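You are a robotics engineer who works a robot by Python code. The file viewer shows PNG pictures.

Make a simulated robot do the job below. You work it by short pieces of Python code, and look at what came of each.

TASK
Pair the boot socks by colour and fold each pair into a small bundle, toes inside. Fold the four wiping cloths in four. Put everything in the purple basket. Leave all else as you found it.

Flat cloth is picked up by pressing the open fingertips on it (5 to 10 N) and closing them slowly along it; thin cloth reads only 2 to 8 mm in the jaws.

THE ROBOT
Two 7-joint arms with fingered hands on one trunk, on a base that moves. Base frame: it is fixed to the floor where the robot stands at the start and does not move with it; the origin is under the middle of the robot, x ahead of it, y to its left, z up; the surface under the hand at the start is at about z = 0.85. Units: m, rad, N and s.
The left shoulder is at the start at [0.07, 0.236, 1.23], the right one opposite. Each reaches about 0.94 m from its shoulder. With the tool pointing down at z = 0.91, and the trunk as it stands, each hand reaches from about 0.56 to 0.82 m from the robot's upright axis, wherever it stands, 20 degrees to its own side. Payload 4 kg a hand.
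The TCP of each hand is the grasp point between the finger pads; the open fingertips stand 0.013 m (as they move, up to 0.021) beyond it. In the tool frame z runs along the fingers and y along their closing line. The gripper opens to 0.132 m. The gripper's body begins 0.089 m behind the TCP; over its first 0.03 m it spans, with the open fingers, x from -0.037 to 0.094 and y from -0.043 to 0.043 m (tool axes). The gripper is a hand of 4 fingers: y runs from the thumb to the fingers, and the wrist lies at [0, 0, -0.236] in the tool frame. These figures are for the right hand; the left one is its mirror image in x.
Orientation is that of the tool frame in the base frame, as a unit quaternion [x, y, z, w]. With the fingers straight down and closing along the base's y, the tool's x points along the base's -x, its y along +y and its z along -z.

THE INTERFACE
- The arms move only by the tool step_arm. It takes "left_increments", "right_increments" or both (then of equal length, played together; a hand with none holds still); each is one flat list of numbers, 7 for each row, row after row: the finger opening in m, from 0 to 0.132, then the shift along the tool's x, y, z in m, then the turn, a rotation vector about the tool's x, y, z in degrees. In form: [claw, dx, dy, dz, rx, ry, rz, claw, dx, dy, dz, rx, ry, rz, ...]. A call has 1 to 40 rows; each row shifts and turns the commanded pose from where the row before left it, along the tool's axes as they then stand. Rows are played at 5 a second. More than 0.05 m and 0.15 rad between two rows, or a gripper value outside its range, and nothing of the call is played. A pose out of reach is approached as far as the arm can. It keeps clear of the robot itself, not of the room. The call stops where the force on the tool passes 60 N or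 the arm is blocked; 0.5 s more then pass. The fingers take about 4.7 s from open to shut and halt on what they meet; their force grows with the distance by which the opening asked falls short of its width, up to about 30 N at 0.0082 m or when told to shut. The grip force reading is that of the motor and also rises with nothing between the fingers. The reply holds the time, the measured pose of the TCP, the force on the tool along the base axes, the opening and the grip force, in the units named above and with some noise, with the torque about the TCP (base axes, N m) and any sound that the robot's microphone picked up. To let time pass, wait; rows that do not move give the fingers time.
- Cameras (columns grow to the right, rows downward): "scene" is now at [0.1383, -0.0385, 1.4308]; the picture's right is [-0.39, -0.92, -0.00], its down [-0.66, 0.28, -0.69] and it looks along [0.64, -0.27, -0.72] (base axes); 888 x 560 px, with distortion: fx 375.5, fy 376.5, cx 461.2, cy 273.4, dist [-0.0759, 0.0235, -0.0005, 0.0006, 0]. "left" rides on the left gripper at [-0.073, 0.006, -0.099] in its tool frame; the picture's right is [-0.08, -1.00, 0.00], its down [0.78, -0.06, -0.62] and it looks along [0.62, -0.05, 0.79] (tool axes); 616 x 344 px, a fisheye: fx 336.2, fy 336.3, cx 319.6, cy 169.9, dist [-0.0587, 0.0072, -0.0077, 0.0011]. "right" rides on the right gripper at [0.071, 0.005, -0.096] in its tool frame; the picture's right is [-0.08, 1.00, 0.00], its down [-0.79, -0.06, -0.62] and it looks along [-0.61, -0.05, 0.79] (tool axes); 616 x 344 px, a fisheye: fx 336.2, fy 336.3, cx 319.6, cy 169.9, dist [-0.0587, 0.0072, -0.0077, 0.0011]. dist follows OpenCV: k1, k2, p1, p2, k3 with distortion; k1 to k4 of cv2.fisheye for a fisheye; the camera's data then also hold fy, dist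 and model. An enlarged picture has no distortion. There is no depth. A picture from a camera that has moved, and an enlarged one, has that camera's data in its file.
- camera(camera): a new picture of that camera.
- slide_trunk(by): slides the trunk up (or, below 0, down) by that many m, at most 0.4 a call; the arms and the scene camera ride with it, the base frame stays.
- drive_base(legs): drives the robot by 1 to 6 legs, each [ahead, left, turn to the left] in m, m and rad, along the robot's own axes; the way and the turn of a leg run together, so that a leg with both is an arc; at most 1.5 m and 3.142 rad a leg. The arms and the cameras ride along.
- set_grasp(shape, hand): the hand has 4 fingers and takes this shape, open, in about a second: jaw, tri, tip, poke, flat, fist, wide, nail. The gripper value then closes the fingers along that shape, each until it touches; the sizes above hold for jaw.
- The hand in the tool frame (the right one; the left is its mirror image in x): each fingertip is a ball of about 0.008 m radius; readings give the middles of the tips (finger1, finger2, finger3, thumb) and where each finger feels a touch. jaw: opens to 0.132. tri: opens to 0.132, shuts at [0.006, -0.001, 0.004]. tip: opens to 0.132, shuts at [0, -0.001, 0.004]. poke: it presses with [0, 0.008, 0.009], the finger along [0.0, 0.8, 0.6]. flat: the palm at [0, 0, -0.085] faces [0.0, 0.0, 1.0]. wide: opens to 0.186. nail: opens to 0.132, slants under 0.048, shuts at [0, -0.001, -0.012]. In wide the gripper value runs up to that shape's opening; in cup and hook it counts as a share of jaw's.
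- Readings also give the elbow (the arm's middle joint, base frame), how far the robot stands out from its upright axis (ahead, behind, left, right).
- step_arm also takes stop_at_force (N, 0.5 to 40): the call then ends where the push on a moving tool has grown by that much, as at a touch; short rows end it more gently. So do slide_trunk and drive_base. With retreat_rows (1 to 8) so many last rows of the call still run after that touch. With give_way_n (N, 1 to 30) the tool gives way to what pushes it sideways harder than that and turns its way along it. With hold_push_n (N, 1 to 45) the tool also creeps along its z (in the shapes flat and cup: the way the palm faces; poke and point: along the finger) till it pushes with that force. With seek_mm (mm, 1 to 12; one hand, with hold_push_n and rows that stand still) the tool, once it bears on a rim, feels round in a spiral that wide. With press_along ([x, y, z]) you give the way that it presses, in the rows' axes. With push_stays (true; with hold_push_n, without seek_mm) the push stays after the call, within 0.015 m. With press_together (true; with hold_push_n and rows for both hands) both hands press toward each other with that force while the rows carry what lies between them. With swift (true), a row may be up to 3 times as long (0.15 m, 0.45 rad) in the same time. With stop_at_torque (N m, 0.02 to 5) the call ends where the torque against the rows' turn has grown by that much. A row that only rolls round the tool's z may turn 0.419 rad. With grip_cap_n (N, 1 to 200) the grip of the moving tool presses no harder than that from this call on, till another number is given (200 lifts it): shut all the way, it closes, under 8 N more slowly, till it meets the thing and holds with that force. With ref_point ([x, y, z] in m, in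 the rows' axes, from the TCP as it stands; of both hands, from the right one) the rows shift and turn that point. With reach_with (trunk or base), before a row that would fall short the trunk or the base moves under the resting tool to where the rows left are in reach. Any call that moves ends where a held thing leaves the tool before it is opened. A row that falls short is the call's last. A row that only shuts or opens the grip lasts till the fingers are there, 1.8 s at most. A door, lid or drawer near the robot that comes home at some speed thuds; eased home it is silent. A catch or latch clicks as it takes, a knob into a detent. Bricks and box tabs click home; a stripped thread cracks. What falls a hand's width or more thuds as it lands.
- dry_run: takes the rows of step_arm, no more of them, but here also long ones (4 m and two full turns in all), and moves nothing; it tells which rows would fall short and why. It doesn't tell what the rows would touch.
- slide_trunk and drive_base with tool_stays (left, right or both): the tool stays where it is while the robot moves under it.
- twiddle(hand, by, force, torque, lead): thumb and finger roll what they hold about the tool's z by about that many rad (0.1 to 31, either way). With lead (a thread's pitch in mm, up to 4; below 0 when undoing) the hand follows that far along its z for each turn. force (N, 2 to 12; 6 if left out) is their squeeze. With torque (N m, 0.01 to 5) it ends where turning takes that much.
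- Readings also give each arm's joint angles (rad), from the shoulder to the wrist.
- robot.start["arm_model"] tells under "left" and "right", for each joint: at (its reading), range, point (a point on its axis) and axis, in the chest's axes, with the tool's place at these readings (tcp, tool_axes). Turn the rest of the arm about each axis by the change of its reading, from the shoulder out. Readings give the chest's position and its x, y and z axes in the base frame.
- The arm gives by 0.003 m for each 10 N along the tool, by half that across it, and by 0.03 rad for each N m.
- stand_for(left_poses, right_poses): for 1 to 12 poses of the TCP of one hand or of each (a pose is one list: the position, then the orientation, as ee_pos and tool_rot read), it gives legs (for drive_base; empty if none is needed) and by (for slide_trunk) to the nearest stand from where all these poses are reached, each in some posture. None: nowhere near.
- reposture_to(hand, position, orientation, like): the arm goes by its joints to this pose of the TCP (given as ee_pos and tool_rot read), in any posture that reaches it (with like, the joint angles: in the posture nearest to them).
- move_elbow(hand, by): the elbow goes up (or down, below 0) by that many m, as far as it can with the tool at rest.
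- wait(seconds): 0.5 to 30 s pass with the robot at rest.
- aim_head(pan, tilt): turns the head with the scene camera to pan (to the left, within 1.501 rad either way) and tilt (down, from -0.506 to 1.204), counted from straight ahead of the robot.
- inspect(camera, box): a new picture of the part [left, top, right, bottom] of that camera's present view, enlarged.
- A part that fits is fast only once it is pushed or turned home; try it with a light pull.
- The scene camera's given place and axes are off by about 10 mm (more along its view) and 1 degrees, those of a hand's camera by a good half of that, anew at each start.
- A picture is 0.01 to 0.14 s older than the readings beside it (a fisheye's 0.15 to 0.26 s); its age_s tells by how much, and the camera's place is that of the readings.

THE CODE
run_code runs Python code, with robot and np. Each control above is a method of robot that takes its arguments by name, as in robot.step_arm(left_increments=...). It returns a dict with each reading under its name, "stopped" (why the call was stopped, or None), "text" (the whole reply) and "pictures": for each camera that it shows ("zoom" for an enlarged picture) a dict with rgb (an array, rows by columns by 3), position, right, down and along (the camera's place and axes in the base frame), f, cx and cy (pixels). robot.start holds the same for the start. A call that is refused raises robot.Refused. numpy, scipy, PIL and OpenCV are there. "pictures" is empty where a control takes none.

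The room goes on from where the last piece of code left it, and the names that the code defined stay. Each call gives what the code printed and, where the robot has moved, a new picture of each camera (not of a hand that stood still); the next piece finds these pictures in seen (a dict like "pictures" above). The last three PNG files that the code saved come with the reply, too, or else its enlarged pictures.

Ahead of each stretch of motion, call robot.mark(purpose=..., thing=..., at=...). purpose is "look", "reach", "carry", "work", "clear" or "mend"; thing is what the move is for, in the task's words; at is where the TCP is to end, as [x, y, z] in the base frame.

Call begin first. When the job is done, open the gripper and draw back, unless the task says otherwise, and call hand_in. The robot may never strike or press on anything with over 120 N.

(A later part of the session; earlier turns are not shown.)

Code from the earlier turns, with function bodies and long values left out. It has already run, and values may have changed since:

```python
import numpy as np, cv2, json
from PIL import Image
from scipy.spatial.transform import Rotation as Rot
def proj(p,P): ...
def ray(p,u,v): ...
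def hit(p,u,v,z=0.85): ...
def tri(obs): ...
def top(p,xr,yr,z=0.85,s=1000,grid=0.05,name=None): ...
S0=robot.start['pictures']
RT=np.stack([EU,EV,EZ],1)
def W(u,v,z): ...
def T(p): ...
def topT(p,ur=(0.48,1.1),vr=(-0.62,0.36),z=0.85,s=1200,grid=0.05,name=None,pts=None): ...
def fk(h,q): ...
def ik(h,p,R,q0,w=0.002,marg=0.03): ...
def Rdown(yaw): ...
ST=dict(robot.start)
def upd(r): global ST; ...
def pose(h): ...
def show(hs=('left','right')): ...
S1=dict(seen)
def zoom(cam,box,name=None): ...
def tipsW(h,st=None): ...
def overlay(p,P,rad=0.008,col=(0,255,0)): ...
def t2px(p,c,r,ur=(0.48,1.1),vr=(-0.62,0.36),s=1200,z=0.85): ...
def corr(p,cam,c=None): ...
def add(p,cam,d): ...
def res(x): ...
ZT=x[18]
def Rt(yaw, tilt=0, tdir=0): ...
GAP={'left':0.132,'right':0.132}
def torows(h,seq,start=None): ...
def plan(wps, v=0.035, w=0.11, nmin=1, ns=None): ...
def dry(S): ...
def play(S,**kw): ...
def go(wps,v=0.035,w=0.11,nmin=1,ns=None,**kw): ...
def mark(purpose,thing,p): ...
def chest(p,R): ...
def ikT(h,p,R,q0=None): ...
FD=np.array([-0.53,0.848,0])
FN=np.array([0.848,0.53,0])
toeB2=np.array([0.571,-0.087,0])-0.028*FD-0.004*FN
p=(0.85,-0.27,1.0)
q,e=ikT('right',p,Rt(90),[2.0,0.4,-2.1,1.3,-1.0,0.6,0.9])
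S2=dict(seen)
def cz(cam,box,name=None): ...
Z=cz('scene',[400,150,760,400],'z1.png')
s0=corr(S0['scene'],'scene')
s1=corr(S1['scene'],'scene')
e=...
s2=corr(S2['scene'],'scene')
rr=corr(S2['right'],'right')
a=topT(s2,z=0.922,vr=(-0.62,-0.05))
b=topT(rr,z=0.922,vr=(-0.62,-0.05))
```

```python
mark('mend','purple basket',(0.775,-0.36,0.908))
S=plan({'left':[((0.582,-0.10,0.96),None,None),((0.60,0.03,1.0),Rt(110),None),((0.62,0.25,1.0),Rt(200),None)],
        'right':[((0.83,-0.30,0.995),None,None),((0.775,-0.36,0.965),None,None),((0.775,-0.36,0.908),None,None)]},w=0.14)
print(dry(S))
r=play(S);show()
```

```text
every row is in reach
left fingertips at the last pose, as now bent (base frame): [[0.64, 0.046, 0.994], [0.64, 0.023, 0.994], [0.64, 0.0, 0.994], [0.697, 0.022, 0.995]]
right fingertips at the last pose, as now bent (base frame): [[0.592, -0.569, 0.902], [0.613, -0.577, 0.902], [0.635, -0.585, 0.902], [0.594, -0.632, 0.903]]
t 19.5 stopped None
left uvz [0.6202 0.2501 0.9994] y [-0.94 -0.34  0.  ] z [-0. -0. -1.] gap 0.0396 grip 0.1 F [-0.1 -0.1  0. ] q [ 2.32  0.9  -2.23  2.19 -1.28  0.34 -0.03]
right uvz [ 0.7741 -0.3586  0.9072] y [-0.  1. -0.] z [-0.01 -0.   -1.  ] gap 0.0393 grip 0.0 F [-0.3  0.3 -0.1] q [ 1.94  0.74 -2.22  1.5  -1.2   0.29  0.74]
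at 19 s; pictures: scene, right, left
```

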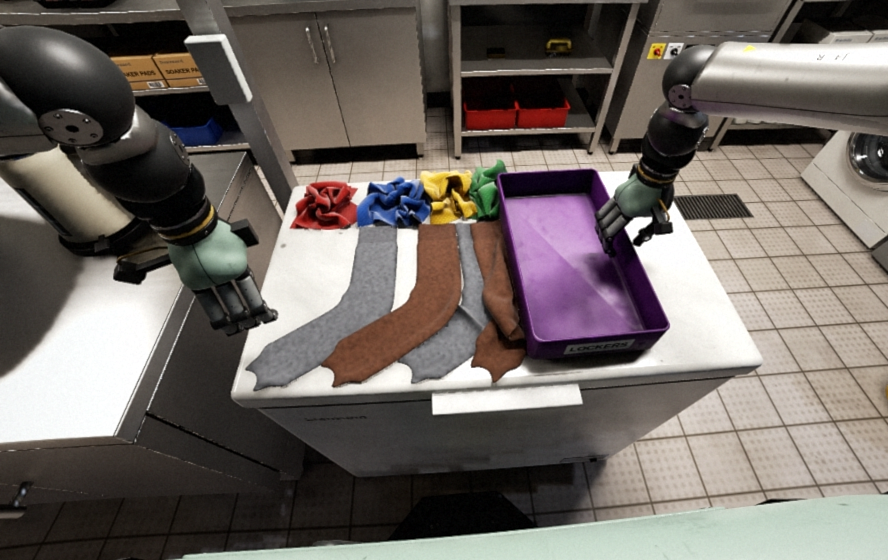

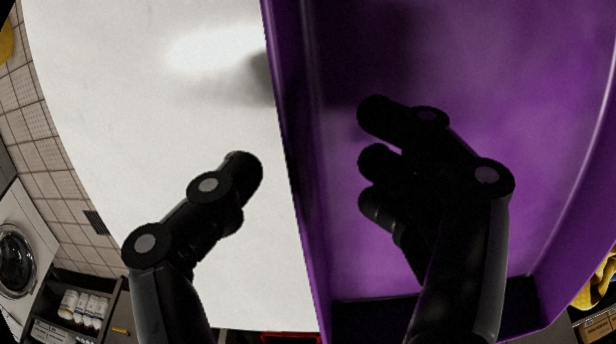

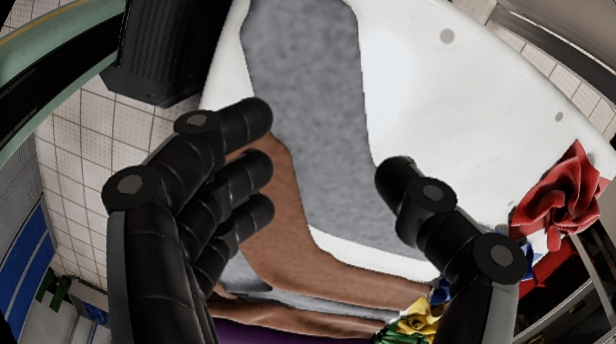

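```python
def grip(d,n=1,**kw):
    r=upd(robot.step_arm(**{h+'_increments':[float(g),0,0,0,0,0,0]*n for h,g in d.items()},**kw))
    for h,g in d.items(): GAP[h]=g
    if r['stopped']: print('STOP',r['stopped'])
    return r
mark('mend','purple basket',(0.767,-0.532,0.908))
r=grip({'right':0.0},2,grip_cap_n=15);show(['right'])
p,R=pose('right')
r=go({'right':[(p+[-0.001,-0.015,0],None,0),(p+[-0.008,-0.16,0],None,0),(p+[-0.009,-0.174,0],None,0)]},v=[0.008,0.018,0.007]);print(r['text'])
show(['right'])
```

```text
t 22.3 stopped None
right uvz [ 0.7743 -0.3597  0.9071] y [-0.  1. -0.] z [-0.01 -0.   -1.  ] gap 0.0009 grip 15.1 F [-0.5  0.4  0.3] q [ 1.94  0.74 -2.22  1.5  -1.2   0.3   0.73]
t: 25.0
left_ee_pos: [0.6684, 0.0219, 0.9994]
left_tool_rot: [-0.706, 0.708, 0.0, -0.002]
left_wrist_force: [-0.3, -0.1, 0.0]
left_torque: [0.02, -0.04, 0.0]
left_finger_gap: 0.0396
left_grip_force: 0.0
left_shape: jaw
left_fingertips: [[-0.0225, 0.0277, 0.0046], [-0.0006, 0.0277, 0.0052], [0.0225, 0.028, 0.005], [0.0, -0.0291, 0.0038]]
left_joint angles: [2.321, 0.897, -2.227, 2.194, -1.278, 0.337, -0.035]
left_elbow: [0.5741, 0.2911, 1.3759]
right_ee_pos: [0.5355, -0.7645, 0.9071]
right_tool_rot: [0.172, 0.985, 0.0, 0.001]
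right_wrist_force: [0.3, 0.0, 0.7]
right_torque: [0.04, 0.04, -0.01]
right_finger_gap: 0.0009
right_grip_force: 14.9
right_shape: jaw
right_fingertips: [[0.0234, 0.0058, 0.0056], [0.0005, 0.006, 0.0042], [-0.023, 0.0061, 0.0054], [-0.0001, -0.0116, 0.0042]]
right_touch: [[0.0233, 0.0004, 0.0041], [0.0006, -0.0005, 0.0052], [-0.0235, 0.0003, 0.0055], [-0.0007, -0.0035, 0.003]]
right_joint angles: [1.958, 0.918, -2.33, 1.215, -1.222, 0.368, 0.278]
right_elbow: [0.2751, -0.652, 1.2958]
right joints allow a turn about the tool's z of: [2.793, -3.316]
trunk travel left (down, up): [-0.709, 0.231]
robot x, y, heading: [0.1682, -0.0873, -0.343]
stands out: [0.62, 0.29, 0.57, 0.58]
chest position: [0.172, -0.0883, 1.2289]
chest axes: [[0.9421, -0.3353, -0.0035], [0.3353, 0.9421, 0.0005], [0.0031, -0.0017, 1.0]]
head pan, tilt: [-0.082, 0.92]
t 25.0 stopped None
right uvz [ 0.7652 -0.5345  0.9071] y [-0.  1.  0.] z [ 0.  0. -1.] gap 0.0009 grip 14.9 F [0.3 0.1 0.7] q [ 1.96  0.92 -2.33  1.22 -1.22  0.37  0.28]
at 25 s; pictures: scene, right
```

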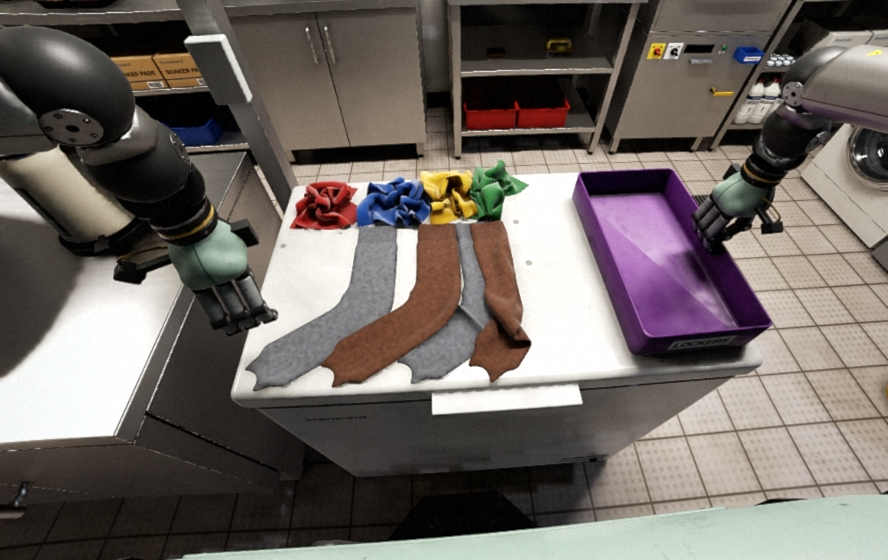

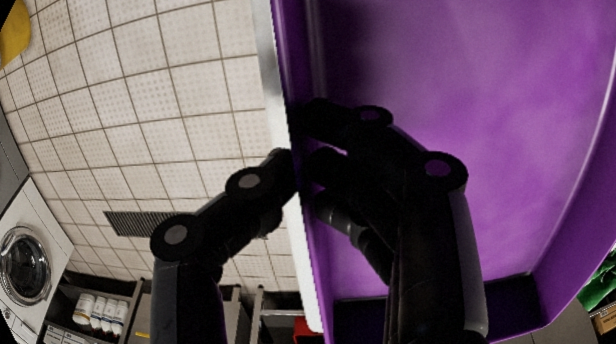

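```python
mark('clear','purple basket',(0.765,-0.534,0.907))
grip({'right':0.035},1,grip_cap_n=200)
ZS=ZT+0.004
def look(ur=(0.52,1.08),vr=(-0.36,0.34),s=1500,name='t1.png',z=None,raw=None,pts=None,grid=0.05):
    z=ZS if z is None else z
    sc=robot.camera(camera='scene')['pictures']['scene'];sc=corr(sc,'scene')
    uv=proj(sc,[W(u,v,zz) for u in ur for v in vr for zz in (z,)])
    box=[max(0,uv[:,0].min()-3),max(0,uv[:,1].min()-3),min(888,uv[:,0].max()+3),min(560,uv[:,1].max()+3)]
    Z=cz('scene',box,raw);topT(Z,ur,vr,z,s,grid=grid,name=name,pts=pts);return Z
Z3=look()
Z4=cz('scene',[390,200,560,395],'z1.png')
Z5=cz('scene',[400,150,550,235],'z2.png')
```

```text
at 27 s; pictures: scene, right, t1.png, z1.png, z2.png
```

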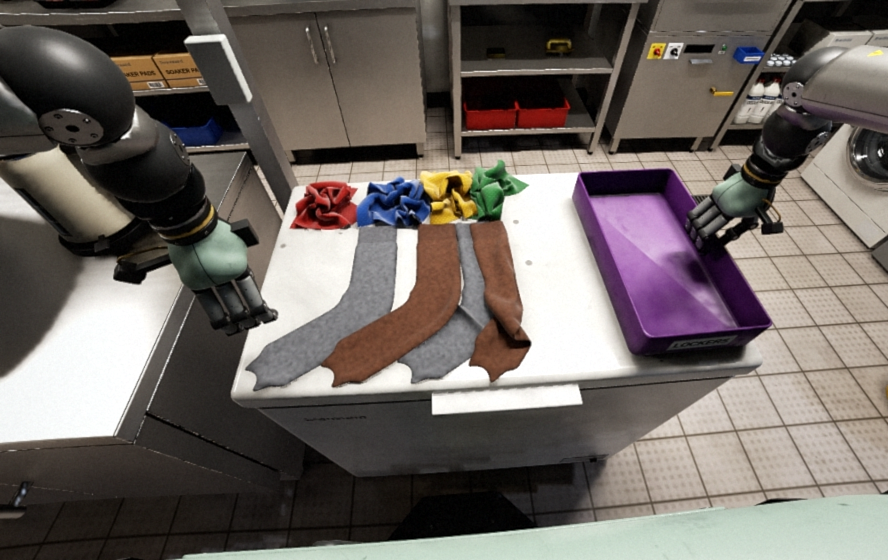

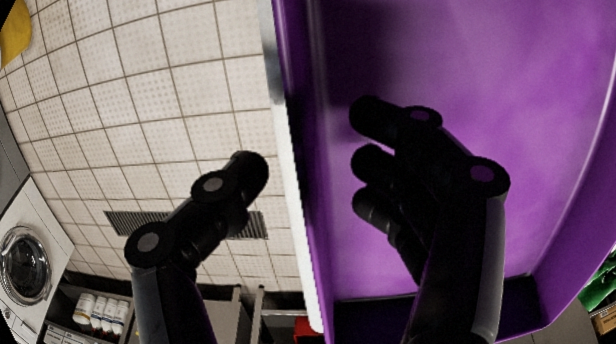

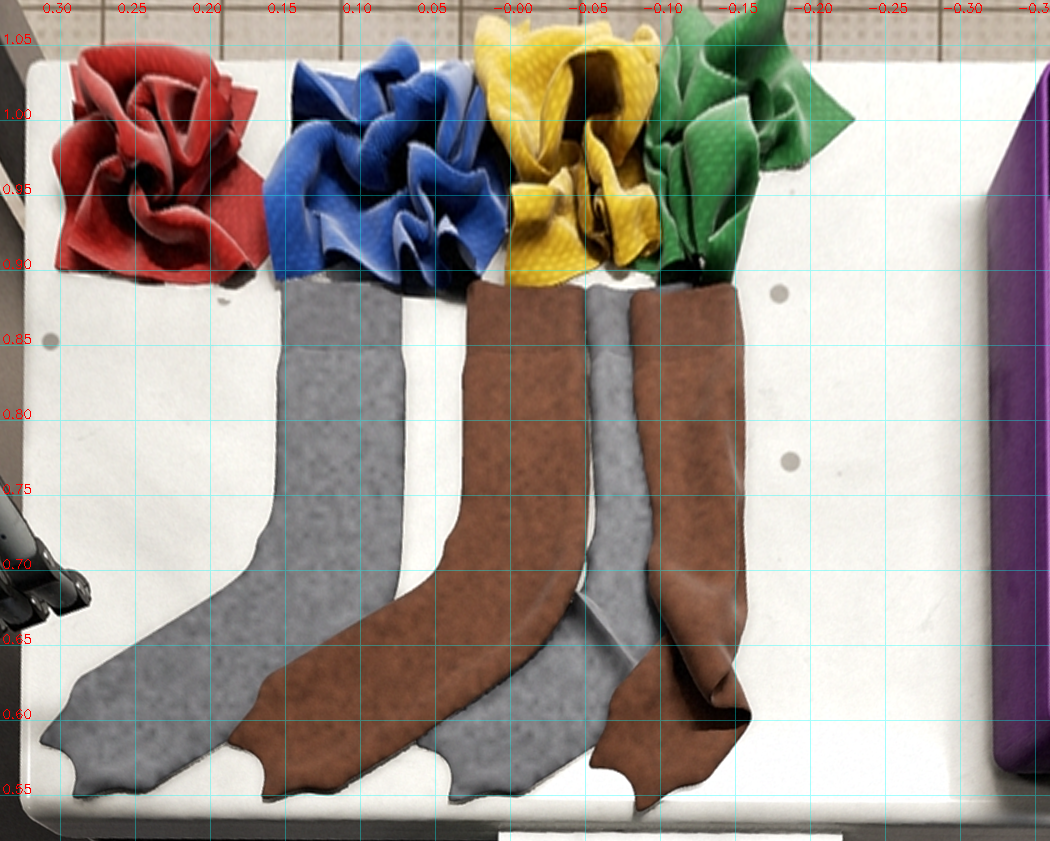

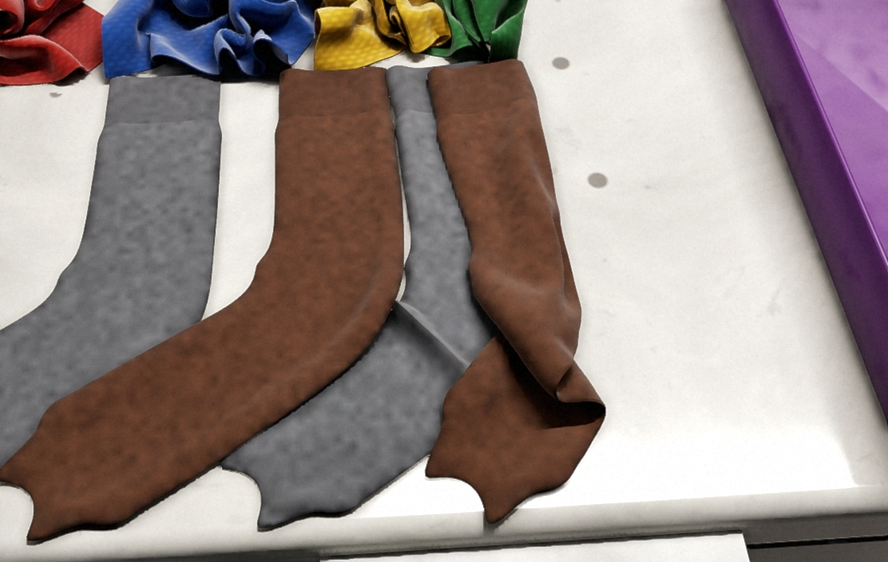

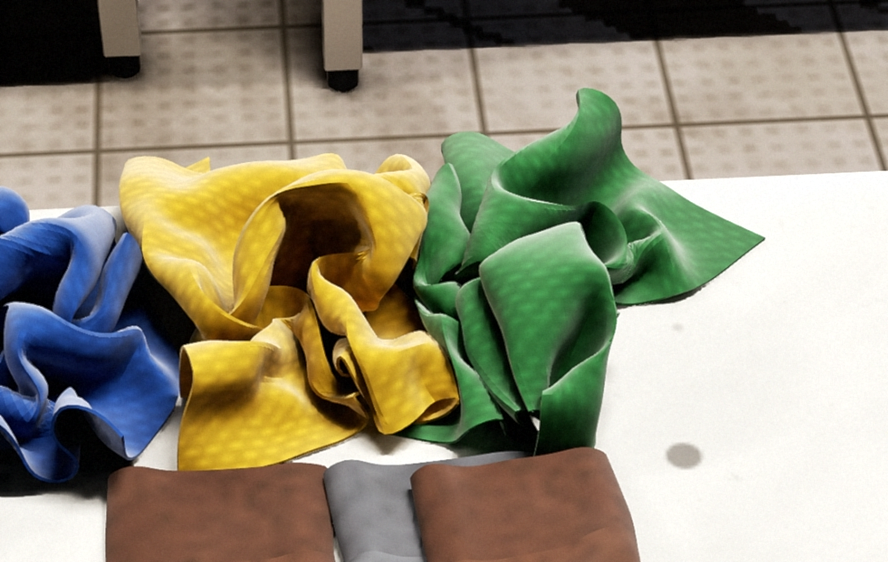

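```python
def down(h,dist=0.03,f=2.0,step=0.004,g=None):
    p,R=pose(h);n=int(np.ceil(dist/step));g=GAP[h] if g is None else g
    d=R.T@np.array([0,0,-step])
    r=upd(robot.step_arm(**{h+'_increments':[float(x) for x in np.r_[g,d,0,0,0]]*n},stop_at_force=f));GAP[h]=g
    return r
mark('mend','brown boot sock',(0.858,-0.172,0.868))
S=plan({'right':[((0.768,-0.533,0.965),None,0.035),((0.82,-0.33,0.975),Rt(90),0.04),((0.858,-0.19,0.925),None,0.04),((0.858,-0.172,0.885),None,0.04)]})
print(dry(S));play(S);show(['right'])
pr=corr(robot.camera(camera='right')['pictures']['right'],'right')
topT(pr,(0.76,1.0),(-0.3,-0.0),ZS,2500,name='t1.png',pts=[T(x) for x in tipsW('right')])
```

```text
every row is in reach
right fingertips at the last pose, as now bent (base frame): [[0.736, -0.425, 0.88], [0.757, -0.433, 0.88], [0.779, -0.44, 0.88], [0.739, -0.481, 0.882]]
t 30.0 stopped None
right uvz [ 0.8601 -0.171   0.8856] y [ 0.  1. -0.] z [-0. -0. -1.] gap 0.0408 grip 0.0 F [-0.2  0.   0. ] q [ 1.75  0.19 -2.14  0.98 -1.2   0.43  0.84]
at 30 s; pictures: scene, right, t1.png
```

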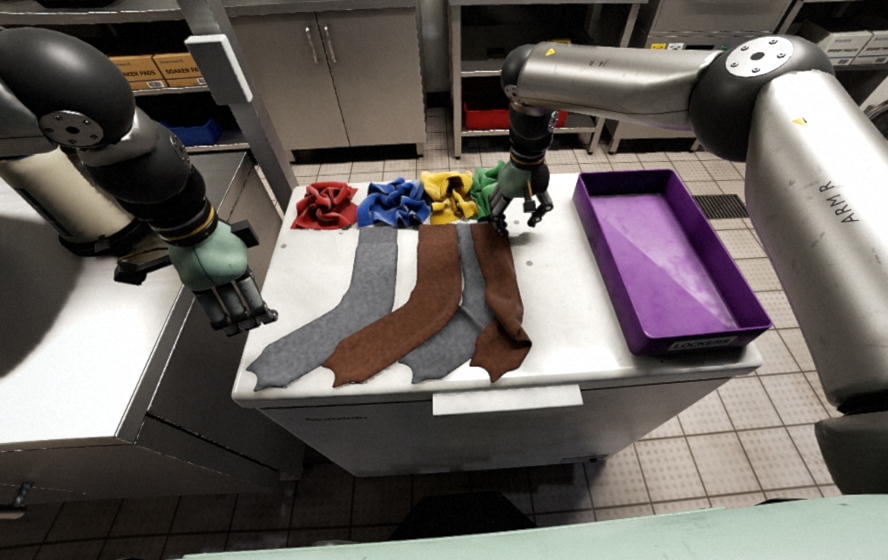

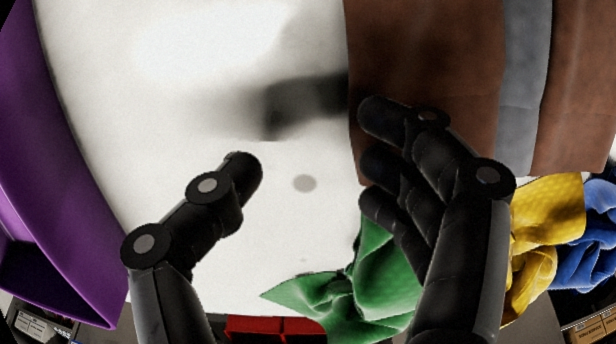

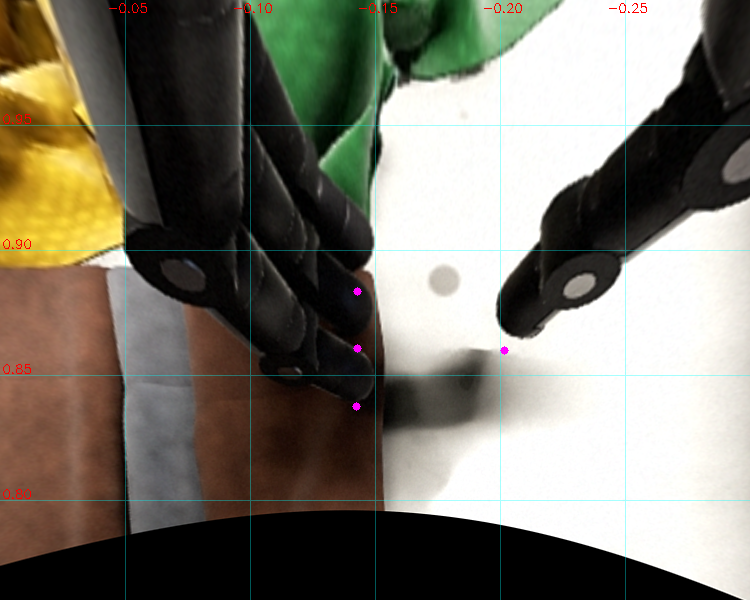

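```python
r=down('right',0.03,2.0,0.003);show(['right']);print(r.get('right_touch'))
def slide(h,d,n,f,g=None):
    p,R=pose(h);g=GAP[h] if g is None else g;dd=R.T@np.array(d,float)/n
    r=upd(robot.step_arm(**{h+'_increments':[float(x) for x in np.r_[g,dd,0,0,0]]*n},hold_push_n=f,press_along=[float(x) for x in R.T@np.array([0,0,-1.])]));GAP[h]=g
    if r['stopped']: print('STOP',r['stopped'])
    return r
mark('mend','brown boot sock',(0.855,-0.235,0.87))
r=slide('right',(-0.005,-0.063,0),9,2.0);show(['right']);print(r.get('right_touch'))
Z=look(ur=(0.52,1.0),vr=(-0.32,0.08),s=1800)
```

```text
t 32.0 stopped stopped in row 7 (right hand): the force on the tool changed by as much as was asked; the commanded pose now lies on the row's line, as far along as the tool got
right uvz [ 0.8604 -0.1706  0.8692] y [ 0.  1. -0.] z [-0. -0. -1.] gap 0.0408 grip 0.0 F [-0.1  0.1  0.5] q [ 1.72  0.18 -2.14  0.96 -1.18  0.42  0.84]
None
t 34.3 stopped None
right uvz [ 0.855  -0.2346  0.8689] y [ 0.  1. -0.] z [ 0. -0. -1.] gap 0.0408 grip 0.1 F [-0.4  0.3  1.1] q [ 1.73  0.33 -2.15  1.05 -1.18  0.38  0.77]
None
at 34 s; pictures: scene, right, t1.png
```

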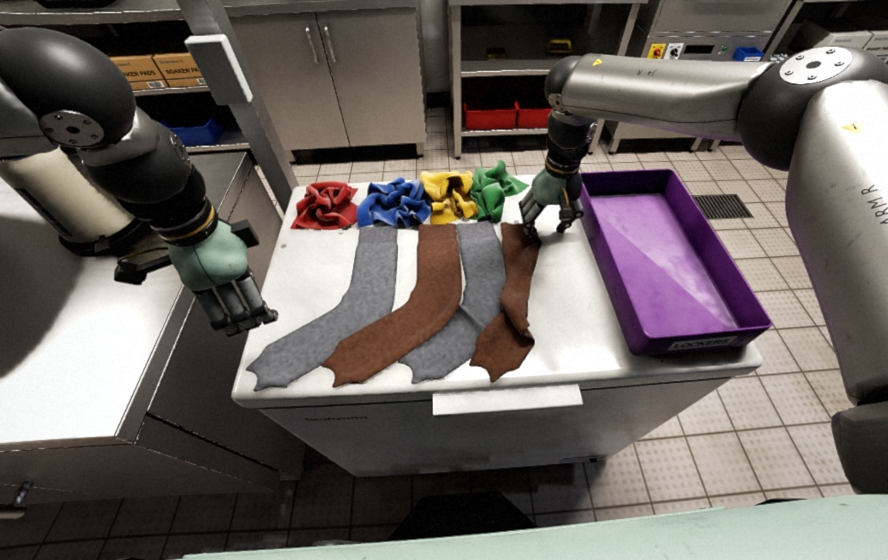

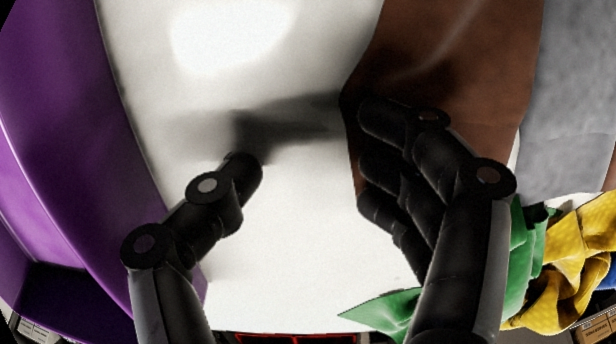

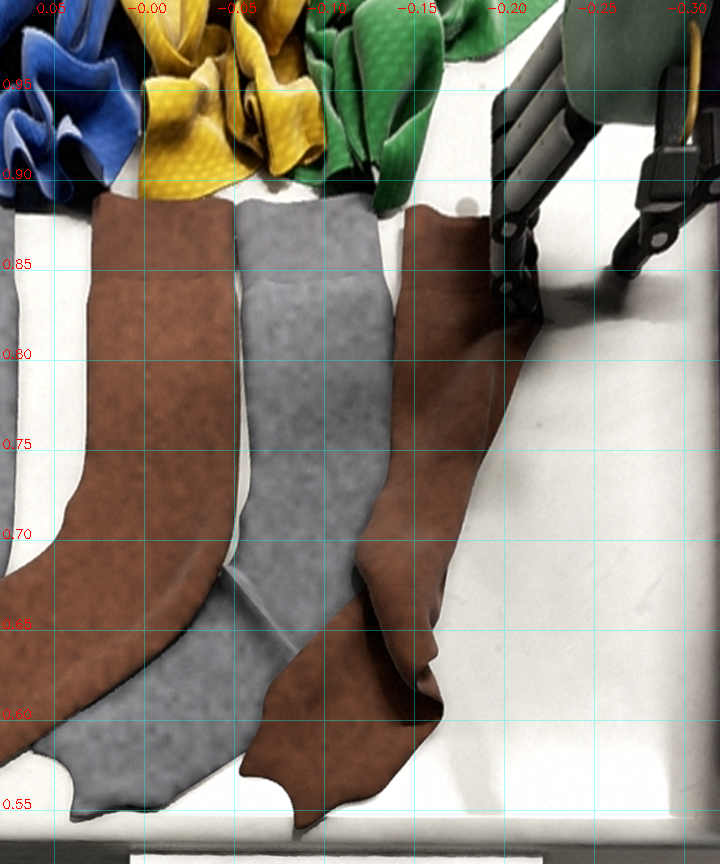

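```python
mark('reach','brown boot sock',(0.579,-0.104,0.869))
p,R=pose('right')
S=plan({'left':[((0.60,0.10,0.97),Rt(212),0.036),((0.579,-0.09,0.915),Rt(226),0.036),((0.579,-0.104,0.876),None,0.036)],
        'right':[(p+[0,0.005,0.018],None,0.04),((0.854,-0.178,0.886),None,0.04),((0.854,-0.180,0.876),None,0.04)]},v=[0.04,0.035,0.015])
play(S);show()
def pinch(hs,f=6.0,pre=5,rate=0.004,post=2):
    n=int(np.ceil(max(GAP[h] for h in hs)/rate));kw={}
    for h in hs:
        gs=[GAP[h]]*pre+list(np.linspace(GAP[h],0,n+1)[1:])+[0.0]*post
        kw[h+'_increments']=[float(x) for g in gs for x in (g,0,0,0,0,0,0)]
    if len(hs)==1:
        R=pose(hs[0])[1]
        if R[2,2]>-0.995: kw['press_along']=[float(x) for x in R.T@np.array([0,0,-1.])]
    r=upd(robot.step_arm(hold_push_n=f,**kw))
    for h in hs: GAP[h]=0.0
    if r['stopped']: print('STOP',r['stopped'])
    return r
pl=corr(robot.camera(camera='left')['pictures']['left'],'left')
topT(pl,(0.5,0.72),(-0.22,0.0),ZS,2500,name='t1.png',pts=[T(x) for x in tipsW('left')])
```

```text
t 38.1 stopped None
left uvz [ 0.5798 -0.1043  0.8756] y [-0.69 -0.72 -0.  ] z [-0.  0. -1.] gap 0.0378 grip 0.1 F [-0.2 -0.1  0.1] q [ 1.85 -0.1  -1.97  1.81 -1.09  0.17  1.12]
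right uvz [ 0.8541 -0.1805  0.8758] y [ 0.  1. -0.] z [-0. -0. -1.] gap 0.0408 grip 0.1 F [-0.3  0.1 -0.3] q [ 1.73  0.23 -2.11  1.03 -1.21  0.38  0.84]
at 38 s; pictures: scene, right, left, t1.png
```

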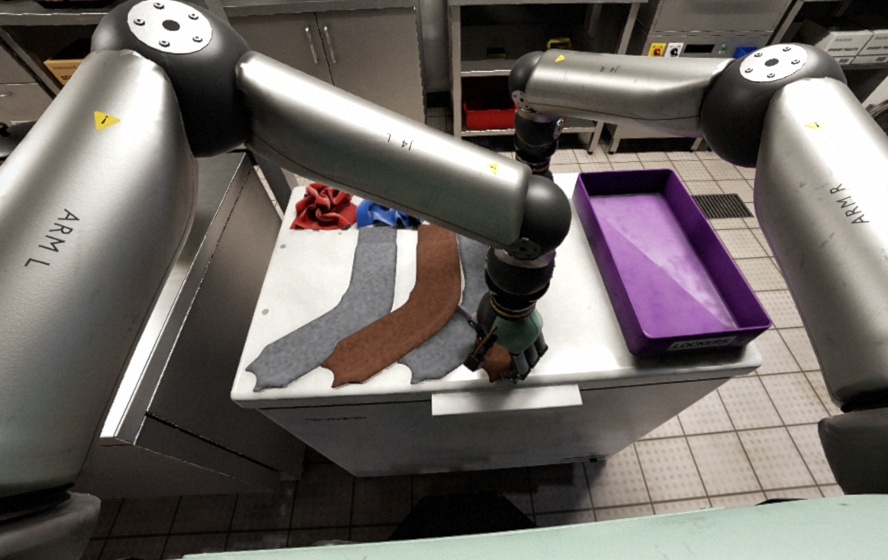

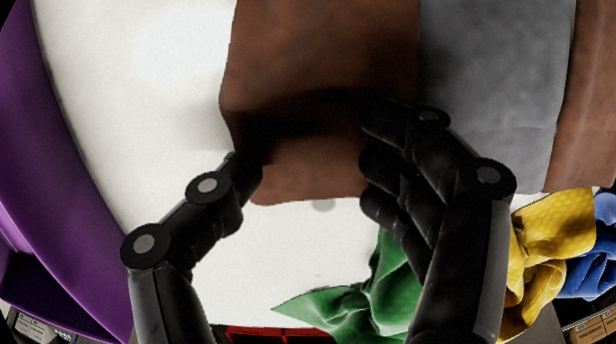

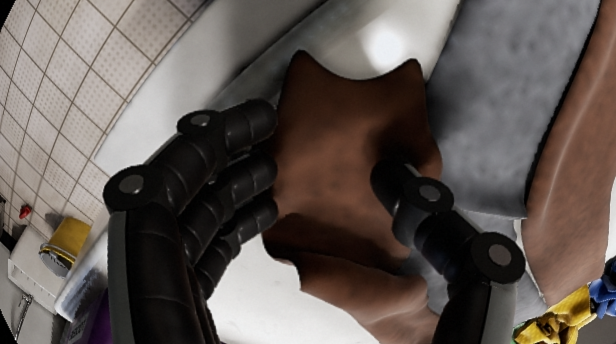

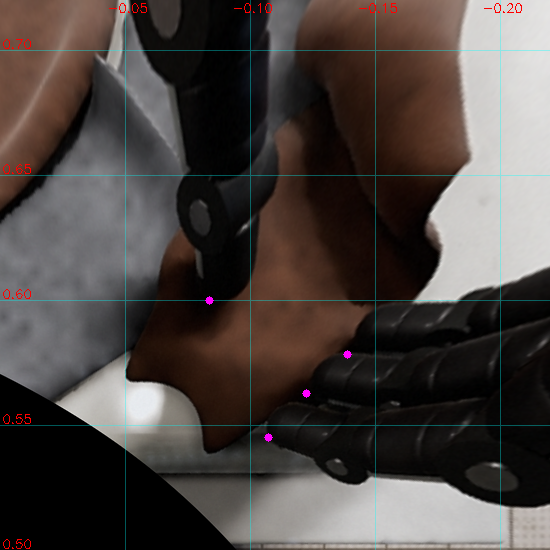

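```python
go({'left':[((0.5815,-0.1025,0.871),None,0.031)],'right':[((0.854,-0.181,0.871),None,0.04)]},nmin=2)
r=pinch(['left','right'],6.0,pre=4);show();print(r.get('left_touch'),r.get('right_touch'));print(ST['left_fingertips'],ST['right_fingertips'])
```

```text
STOP stopped in row 1 (left hand): the held thing left the tool; the commanded pose is now the measured one
t 39.7 stopped stopped in row 1 (left hand): the held thing left the tool; the commanded pose is now the measured one
left uvz [ 0.5815 -0.1018  0.8713] y [-0.69 -0.72 -0.  ] z [-0.  0. -1.] gap 0.0321 grip 0.1 F [-0.4 -0.1  0. ] q [ 1.84 -0.09 -1.98  1.81 -1.09  0.16  1.11]
right uvz [ 0.8537 -0.1809  0.8707] y [ 0.  1. -0.] z [-0. -0. -1.] gap 0.0408 grip 0.0 F [-0.4  0.1  0.1] q [ 1.72  0.23 -2.11  1.02 -1.2   0.38  0.84]
None None
[[-0.023, 0.023, 0.0051], [0.0001, 0.0231, 0.0052], [0.0231, 0.0221, 0.0051], [0.0001, -0.023, 0.0036]] [[0.0227, 0.0285, 0.0051], [-0.0003, 0.0281, 0.0043], [-0.0228, 0.0277, 0.0064], [0.0003, -0.0307, 0.0031]]
at 40 s; pictures: scene, right, left
```

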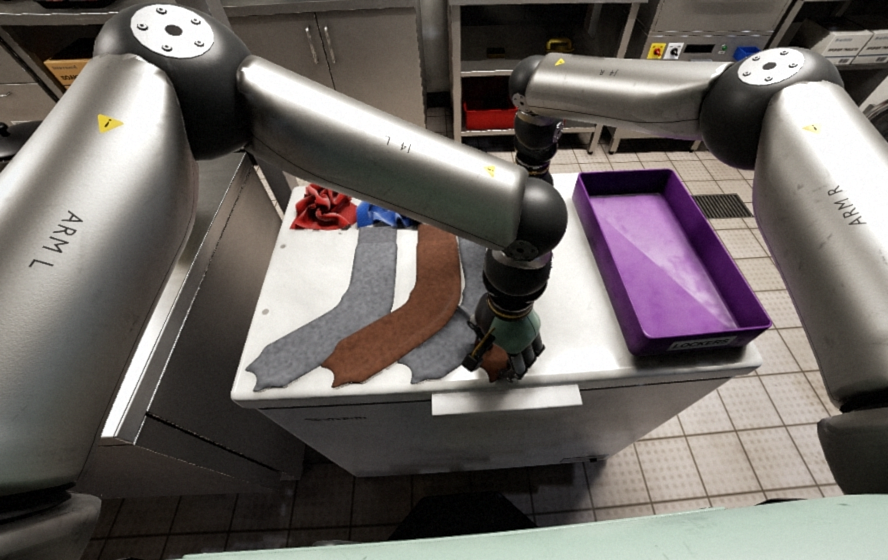

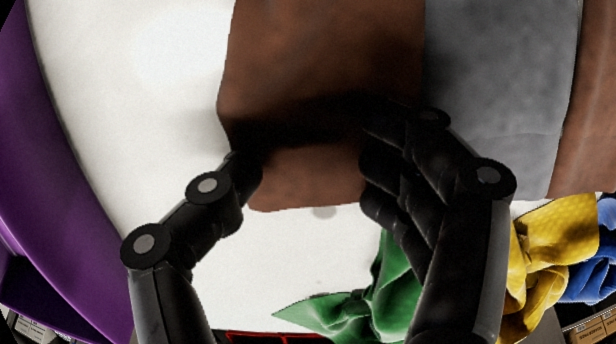

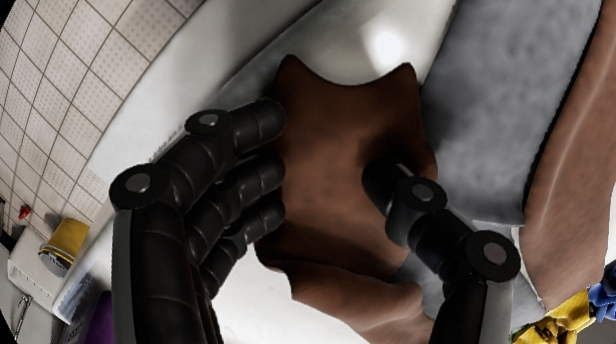

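```python
GAP['left']=0.031;GAP['right']=0.04
r=pinch(['left','right'],6.0,pre=4);show();print(r.get('left_touch'),r.get('right_touch'));print(ST['left_fingertips'],ST['right_fingertips'])
```

```text
t 46.4 stopped None
left uvz [ 0.5819 -0.1019  0.868 ] y [-0.69 -0.72  0.  ] z [ 0.  0. -1.] gap 0.0 grip 30.0 F [0.9 1.2 8.3] q [ 1.83 -0.09 -1.99  1.8  -1.09  0.15  1.1 ]
right uvz [ 0.854  -0.1817  0.8675] y [0.01 1.   0.  ] z [ 0.  0. -1.] gap 0.0021 grip 29.9 F [-1.  -1.3  7.6] q [ 1.71  0.23 -2.11  1.01 -1.2   0.38  0.83]
None None
[[-0.0235, -0.0049, -0.0007], [-0.0004, 0.0121, 0.0055], [0.0235, -0.005, -0.0006], [0.001, 0.0029, -0.003]] [[0.0233, -0.0044, -0.0012], [0.0004, 0.0132, 0.0039], [-0.0224, -0.0055, -0.0003], [0.001, -0.0022, 0.0001]]
at 47 s; pictures: scene, right, left
```

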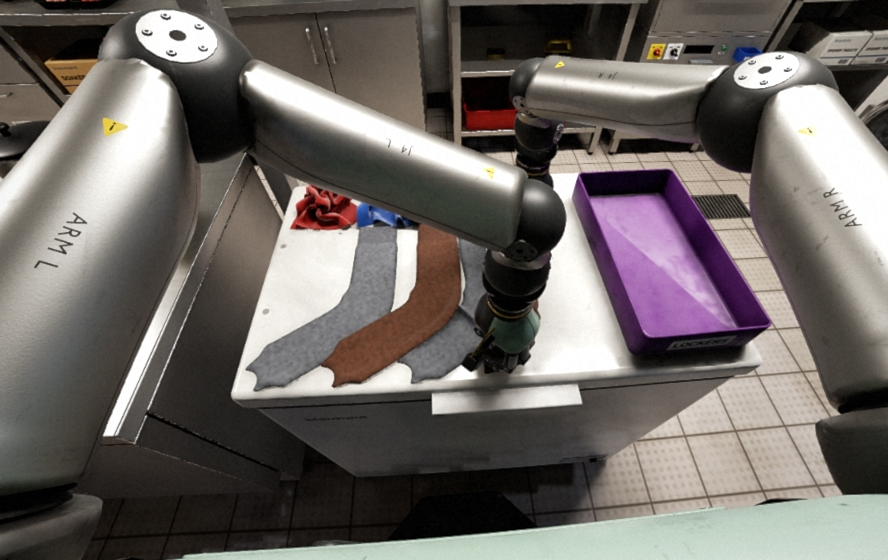

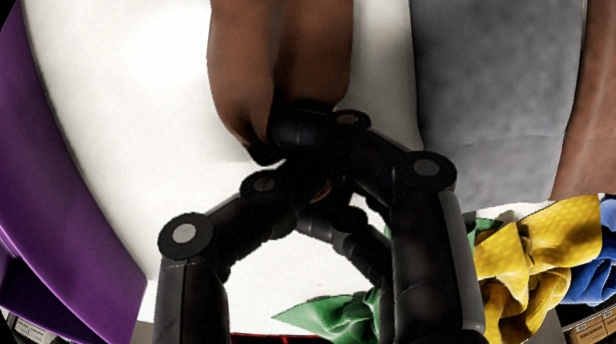

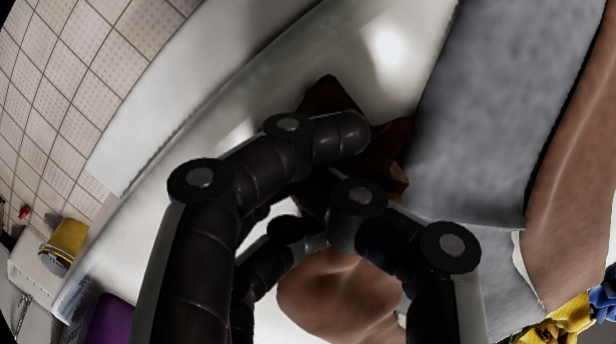

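```python
mark('carry','brown boot sock',(0.557,0.093,1.02))
S=plan({'left':[((0.582,-0.10,0.89),None,0),((0.572,-0.04,1.0),Rt(218),0),((0.557,0.093,1.02),Rt(212),0)],
        'right':[((0.854,-0.181,0.89),None,0),((0.85,-0.175,1.0),None,0),((0.839,-0.056,1.02),None,0)]},v=[0.008,0.02,0.025])
print(dry(S));play(S);show()
Z=cz('scene',[280,130,580,400],'z1.png')
```

```text
every row is in reach
left fingertips at the last pose, as now bent (base frame): [[0.558, -0.08, 1.019], [0.543, -0.106, 1.011], [0.567, -0.125, 1.019], [0.551, -0.105, 1.019]]
right fingertips at the last pose, as now bent (base frame): [[0.746, -0.335, 1.018], [0.773, -0.327, 1.012], [0.788, -0.352, 1.018], [0.768, -0.341, 1.017]]
STOP stopped in row 4 (left hand): the held thing left the tool; the commanded pose is now the measured one
t 48.5 stopped stopped in row 4 (left hand): the held thing left the tool; the commanded pose is now the measured one
left uvz [ 0.5815 -0.0977  0.8958] y [-0.7  -0.71  0.  ] z [-0.  0. -1.] gap 0.0 grip 29.8 F [-0.1  0.1  0. ] q [ 1.88 -0.06 -1.94  1.84 -1.12  0.2   1.1 ]
right uvz [ 0.8536 -0.1802  0.8954] y [ 0.  1. -0.] z [-0. -0. -1.] gap 0.0 grip 29.3 F [ 0.1 -0.2 -0.2] q [ 1.76  0.24 -2.09  1.04 -1.24  0.39  0.83]
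at 49 s; pictures: scene, right, left, z1.png
```

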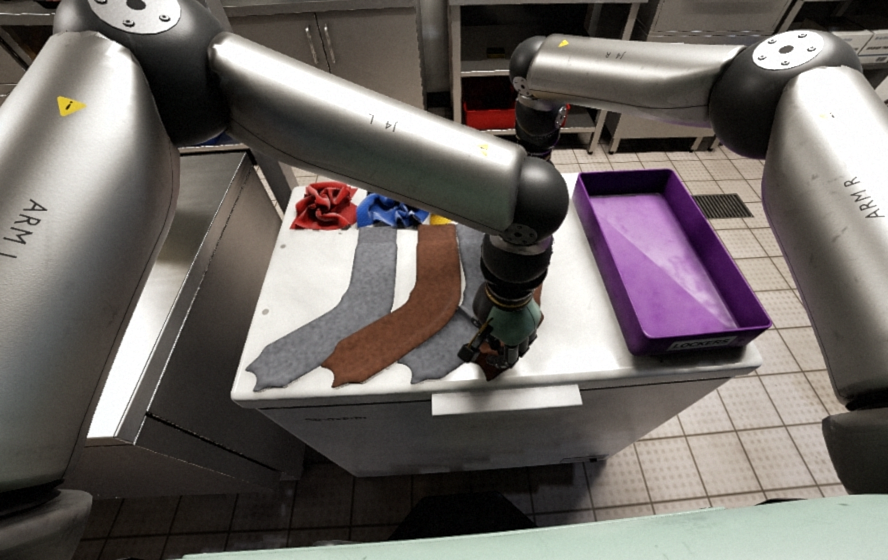

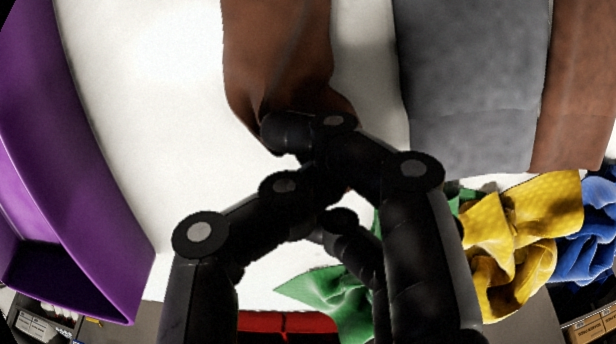

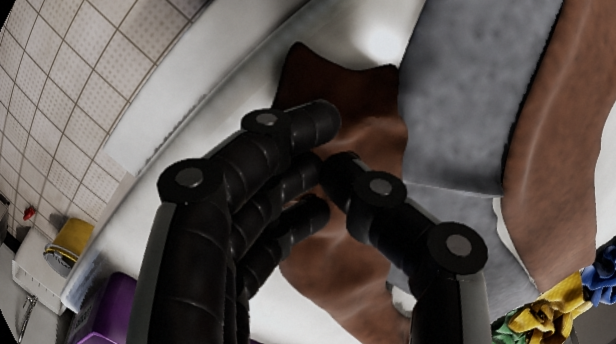

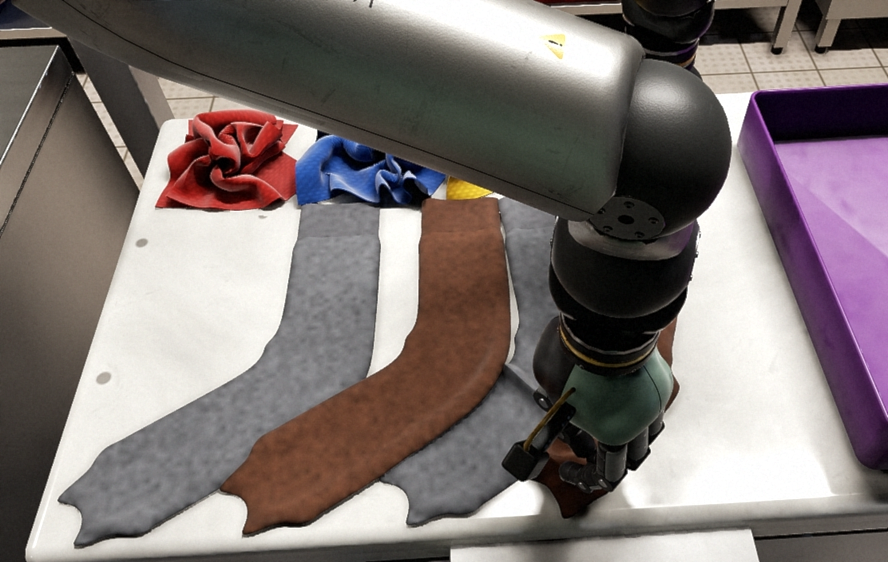

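```python
print(ST['text'])
def bright(im,g=0.55): return (255*(im/255.)**g).astype(np.uint8)
a=cz('right',[180,60,440,240]);b=cz('left',[200,20,460,300])
Image.fromarray(bright(a['rgb'])).save('z1.png');Image.fromarray(bright(b['rgb'])).save('z2.png')
pl=corr(robot.camera(camera='left')['pictures']['left'],'left')
topT(pl,(0.5,0.72),(-0.22,0.0),ZS,2500,name='t1.png',pts=[T(x) for x in tipsW('left')])
```

```text
t: 48.5
left_ee_pos: [0.5127, -0.2912, 0.8958]
left_tool_rot: [0.844, -0.536, -0.001, 0.0]
left_wrist_force: [-0.1, 0.1, 0.0]
left_torque: [-0.02, -0.01, 0.01]
left_finger_gap: 0.0
left_grip_force: 29.8
left_shape: jaw
left_fingertips: [[-0.0227, -0.0102, -0.0021], [-0.0001, 0.0139, 0.0085], [0.0222, -0.0111, -0.0022], [-0.0001, 0.0067, -0.0021]]
left_joint angles: [1.881, -0.065, -1.939, 1.84, -1.119, 0.197, 1.103]
left_elbow: [0.608, -0.0481, 1.3252]
right_ee_pos: [0.74, -0.462, 0.8954]
right_tool_rot: [0.176, 0.984, -0.001, -0.001]
right_wrist_force: [0.0, -0.2, -0.2]
right_torque: [0.04, 0.0, -0.01]
right_finger_gap: 0.0
right_grip_force: 29.3
right_shape: jaw
right_fingertips: [[0.0222, -0.008, -0.0019], [0.0, 0.0165, 0.0085], [-0.0233, -0.0082, -0.001], [-0.0003, 0.0053, -0.0039]]
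right_joint angles: [1.756, 0.237, -2.089, 1.037, -1.244, 0.389, 0.831]
right_elbow: [0.458, -0.4979, 1.2782]
left joints allow a turn about the tool's z of: [3.491, -1.92]
right joints allow a turn about the tool's z of: [2.269, -4.014]
trunk travel left (down, up): [-0.71, 0.23]
robot x, y, heading: [0.1682, -0.0873, -0.343]
stands out: [0.72, 0.29, 0.3, 0.38]
chest position: [0.1725, -0.0887, 1.2299]
chest axes: [[0.9421, -0.3353, -0.004], [0.3353, 0.9421, 0.0006], [0.0036, -0.0019, 1.0]]
head pan, tilt: [-0.082, 0.92]
stopped in row 4 (left hand): the held thing left the tool; the commanded pose is now the measured one
at 52 s; pictures: z1.png, z2.png, t1.png
```

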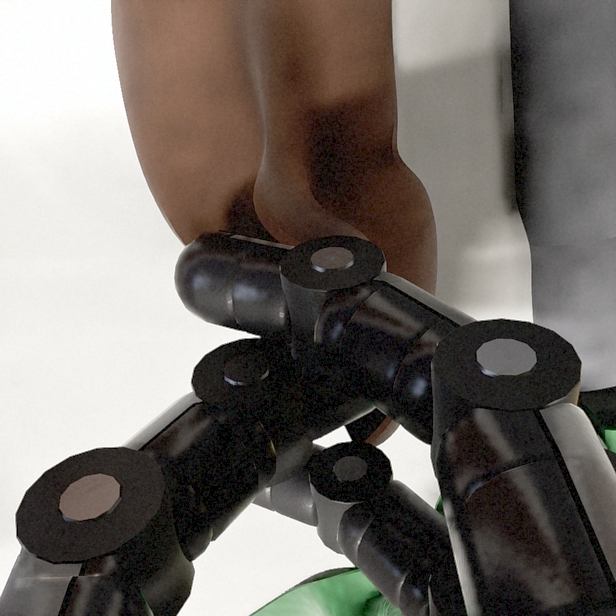

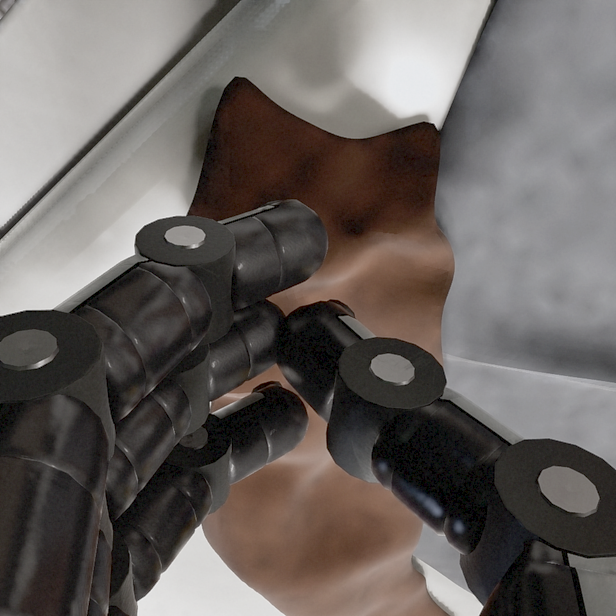

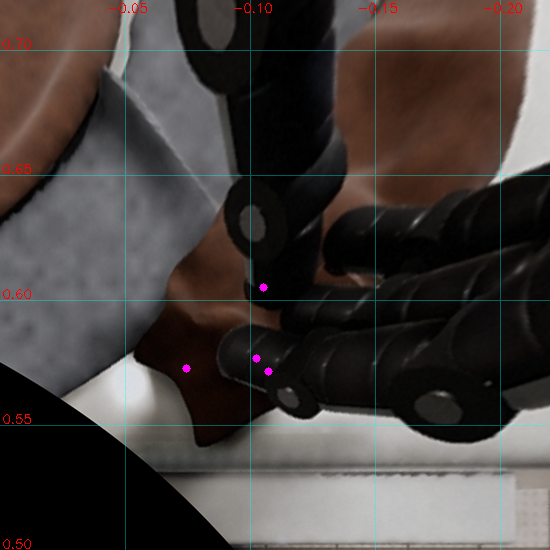

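```python
def pinch(hs,f=6.0,pre=4,rate=0.004,post=2,cap=10,end=0.0):
    n=int(np.ceil(max(GAP[h] for h in hs)/rate));kw={}
    for h in hs:
        gs=[GAP[h]]*pre+list(np.linspace(GAP[h],end,n+1)[1:])+[end]*post
        kw[h+'_increments']=[float(x) for g in gs for x in (g,0,0,0,0,0,0)]
    if len(hs)==1:
        R=pose(hs[0])[1]
        if R[2,2]>-0.995: kw['press_along']=[float(x) for x in R.T@np.array([0,0,-1.])]
    r=upd(robot.step_arm(hold_push_n=f,grip_cap_n=cap,**kw))
    if r['stopped']:
        print('STOP',r['stopped'])
        for h in hs: GAP[h]=ST[h+'_finger_gap']
    else:
        for h in hs: GAP[h]=end
    return r
def fing(hs=('left','right')):
    for h in hs: print(h,'tips',(np.array(ST[h+'_fingertips'])*1000).round(1).tolist(),'gap',ST[h+'_finger_gap'],'grip',ST[h+'_grip_force'])
mark('mend','brown boot sock',(0.583,-0.102,0.869))
go({'left':[((0.5825,-0.101,0.885),Rt(220),0.036),((0.5825,-0.102,0.872),Rt(218),0.036)]},ns=[6,3])
pl=corr(robot.camera(camera='left')['pictures']['left'],'left')
topT(pl,(0.5,0.72),(-0.22,0.0),ZS,2500,name='t1.png',pts=[T(x) for x in tipsW('left')])
r=pinch(['left'],7.0,cap=10);show(['left']);fing()
b=cz('left',[200,20,460,300]);Image.fromarray(bright(b['rgb'])).save('z2.png')
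```

```text
t 58.2 stopped None
left uvz [ 0.5831 -0.1022  0.8664] y [-0.79 -0.62 -0.  ] z [ 0. -0. -1.] gap 0.0084 grip 10.1 F [1.2 0.  6.3] q [ 1.84 -0.1  -1.99  1.8  -1.08  0.15  0.97]
left tips [[-23.5, 8.5, 3.7], [0.1, 10.0, 4.2], [22.4, 7.9, 3.2], [0.2, -8.4, 1.0]] gap 0.0084 grip 10.1
right tips [[22.9, -13.6, -2.4], [0.2, 18.1, 9.9], [-23.1, -13.8, -3.7], [0.4, 4.2, 0.2]] gap 0.0 grip 30.1
at 58 s; pictures: scene, left, t1.png, z2.png
```

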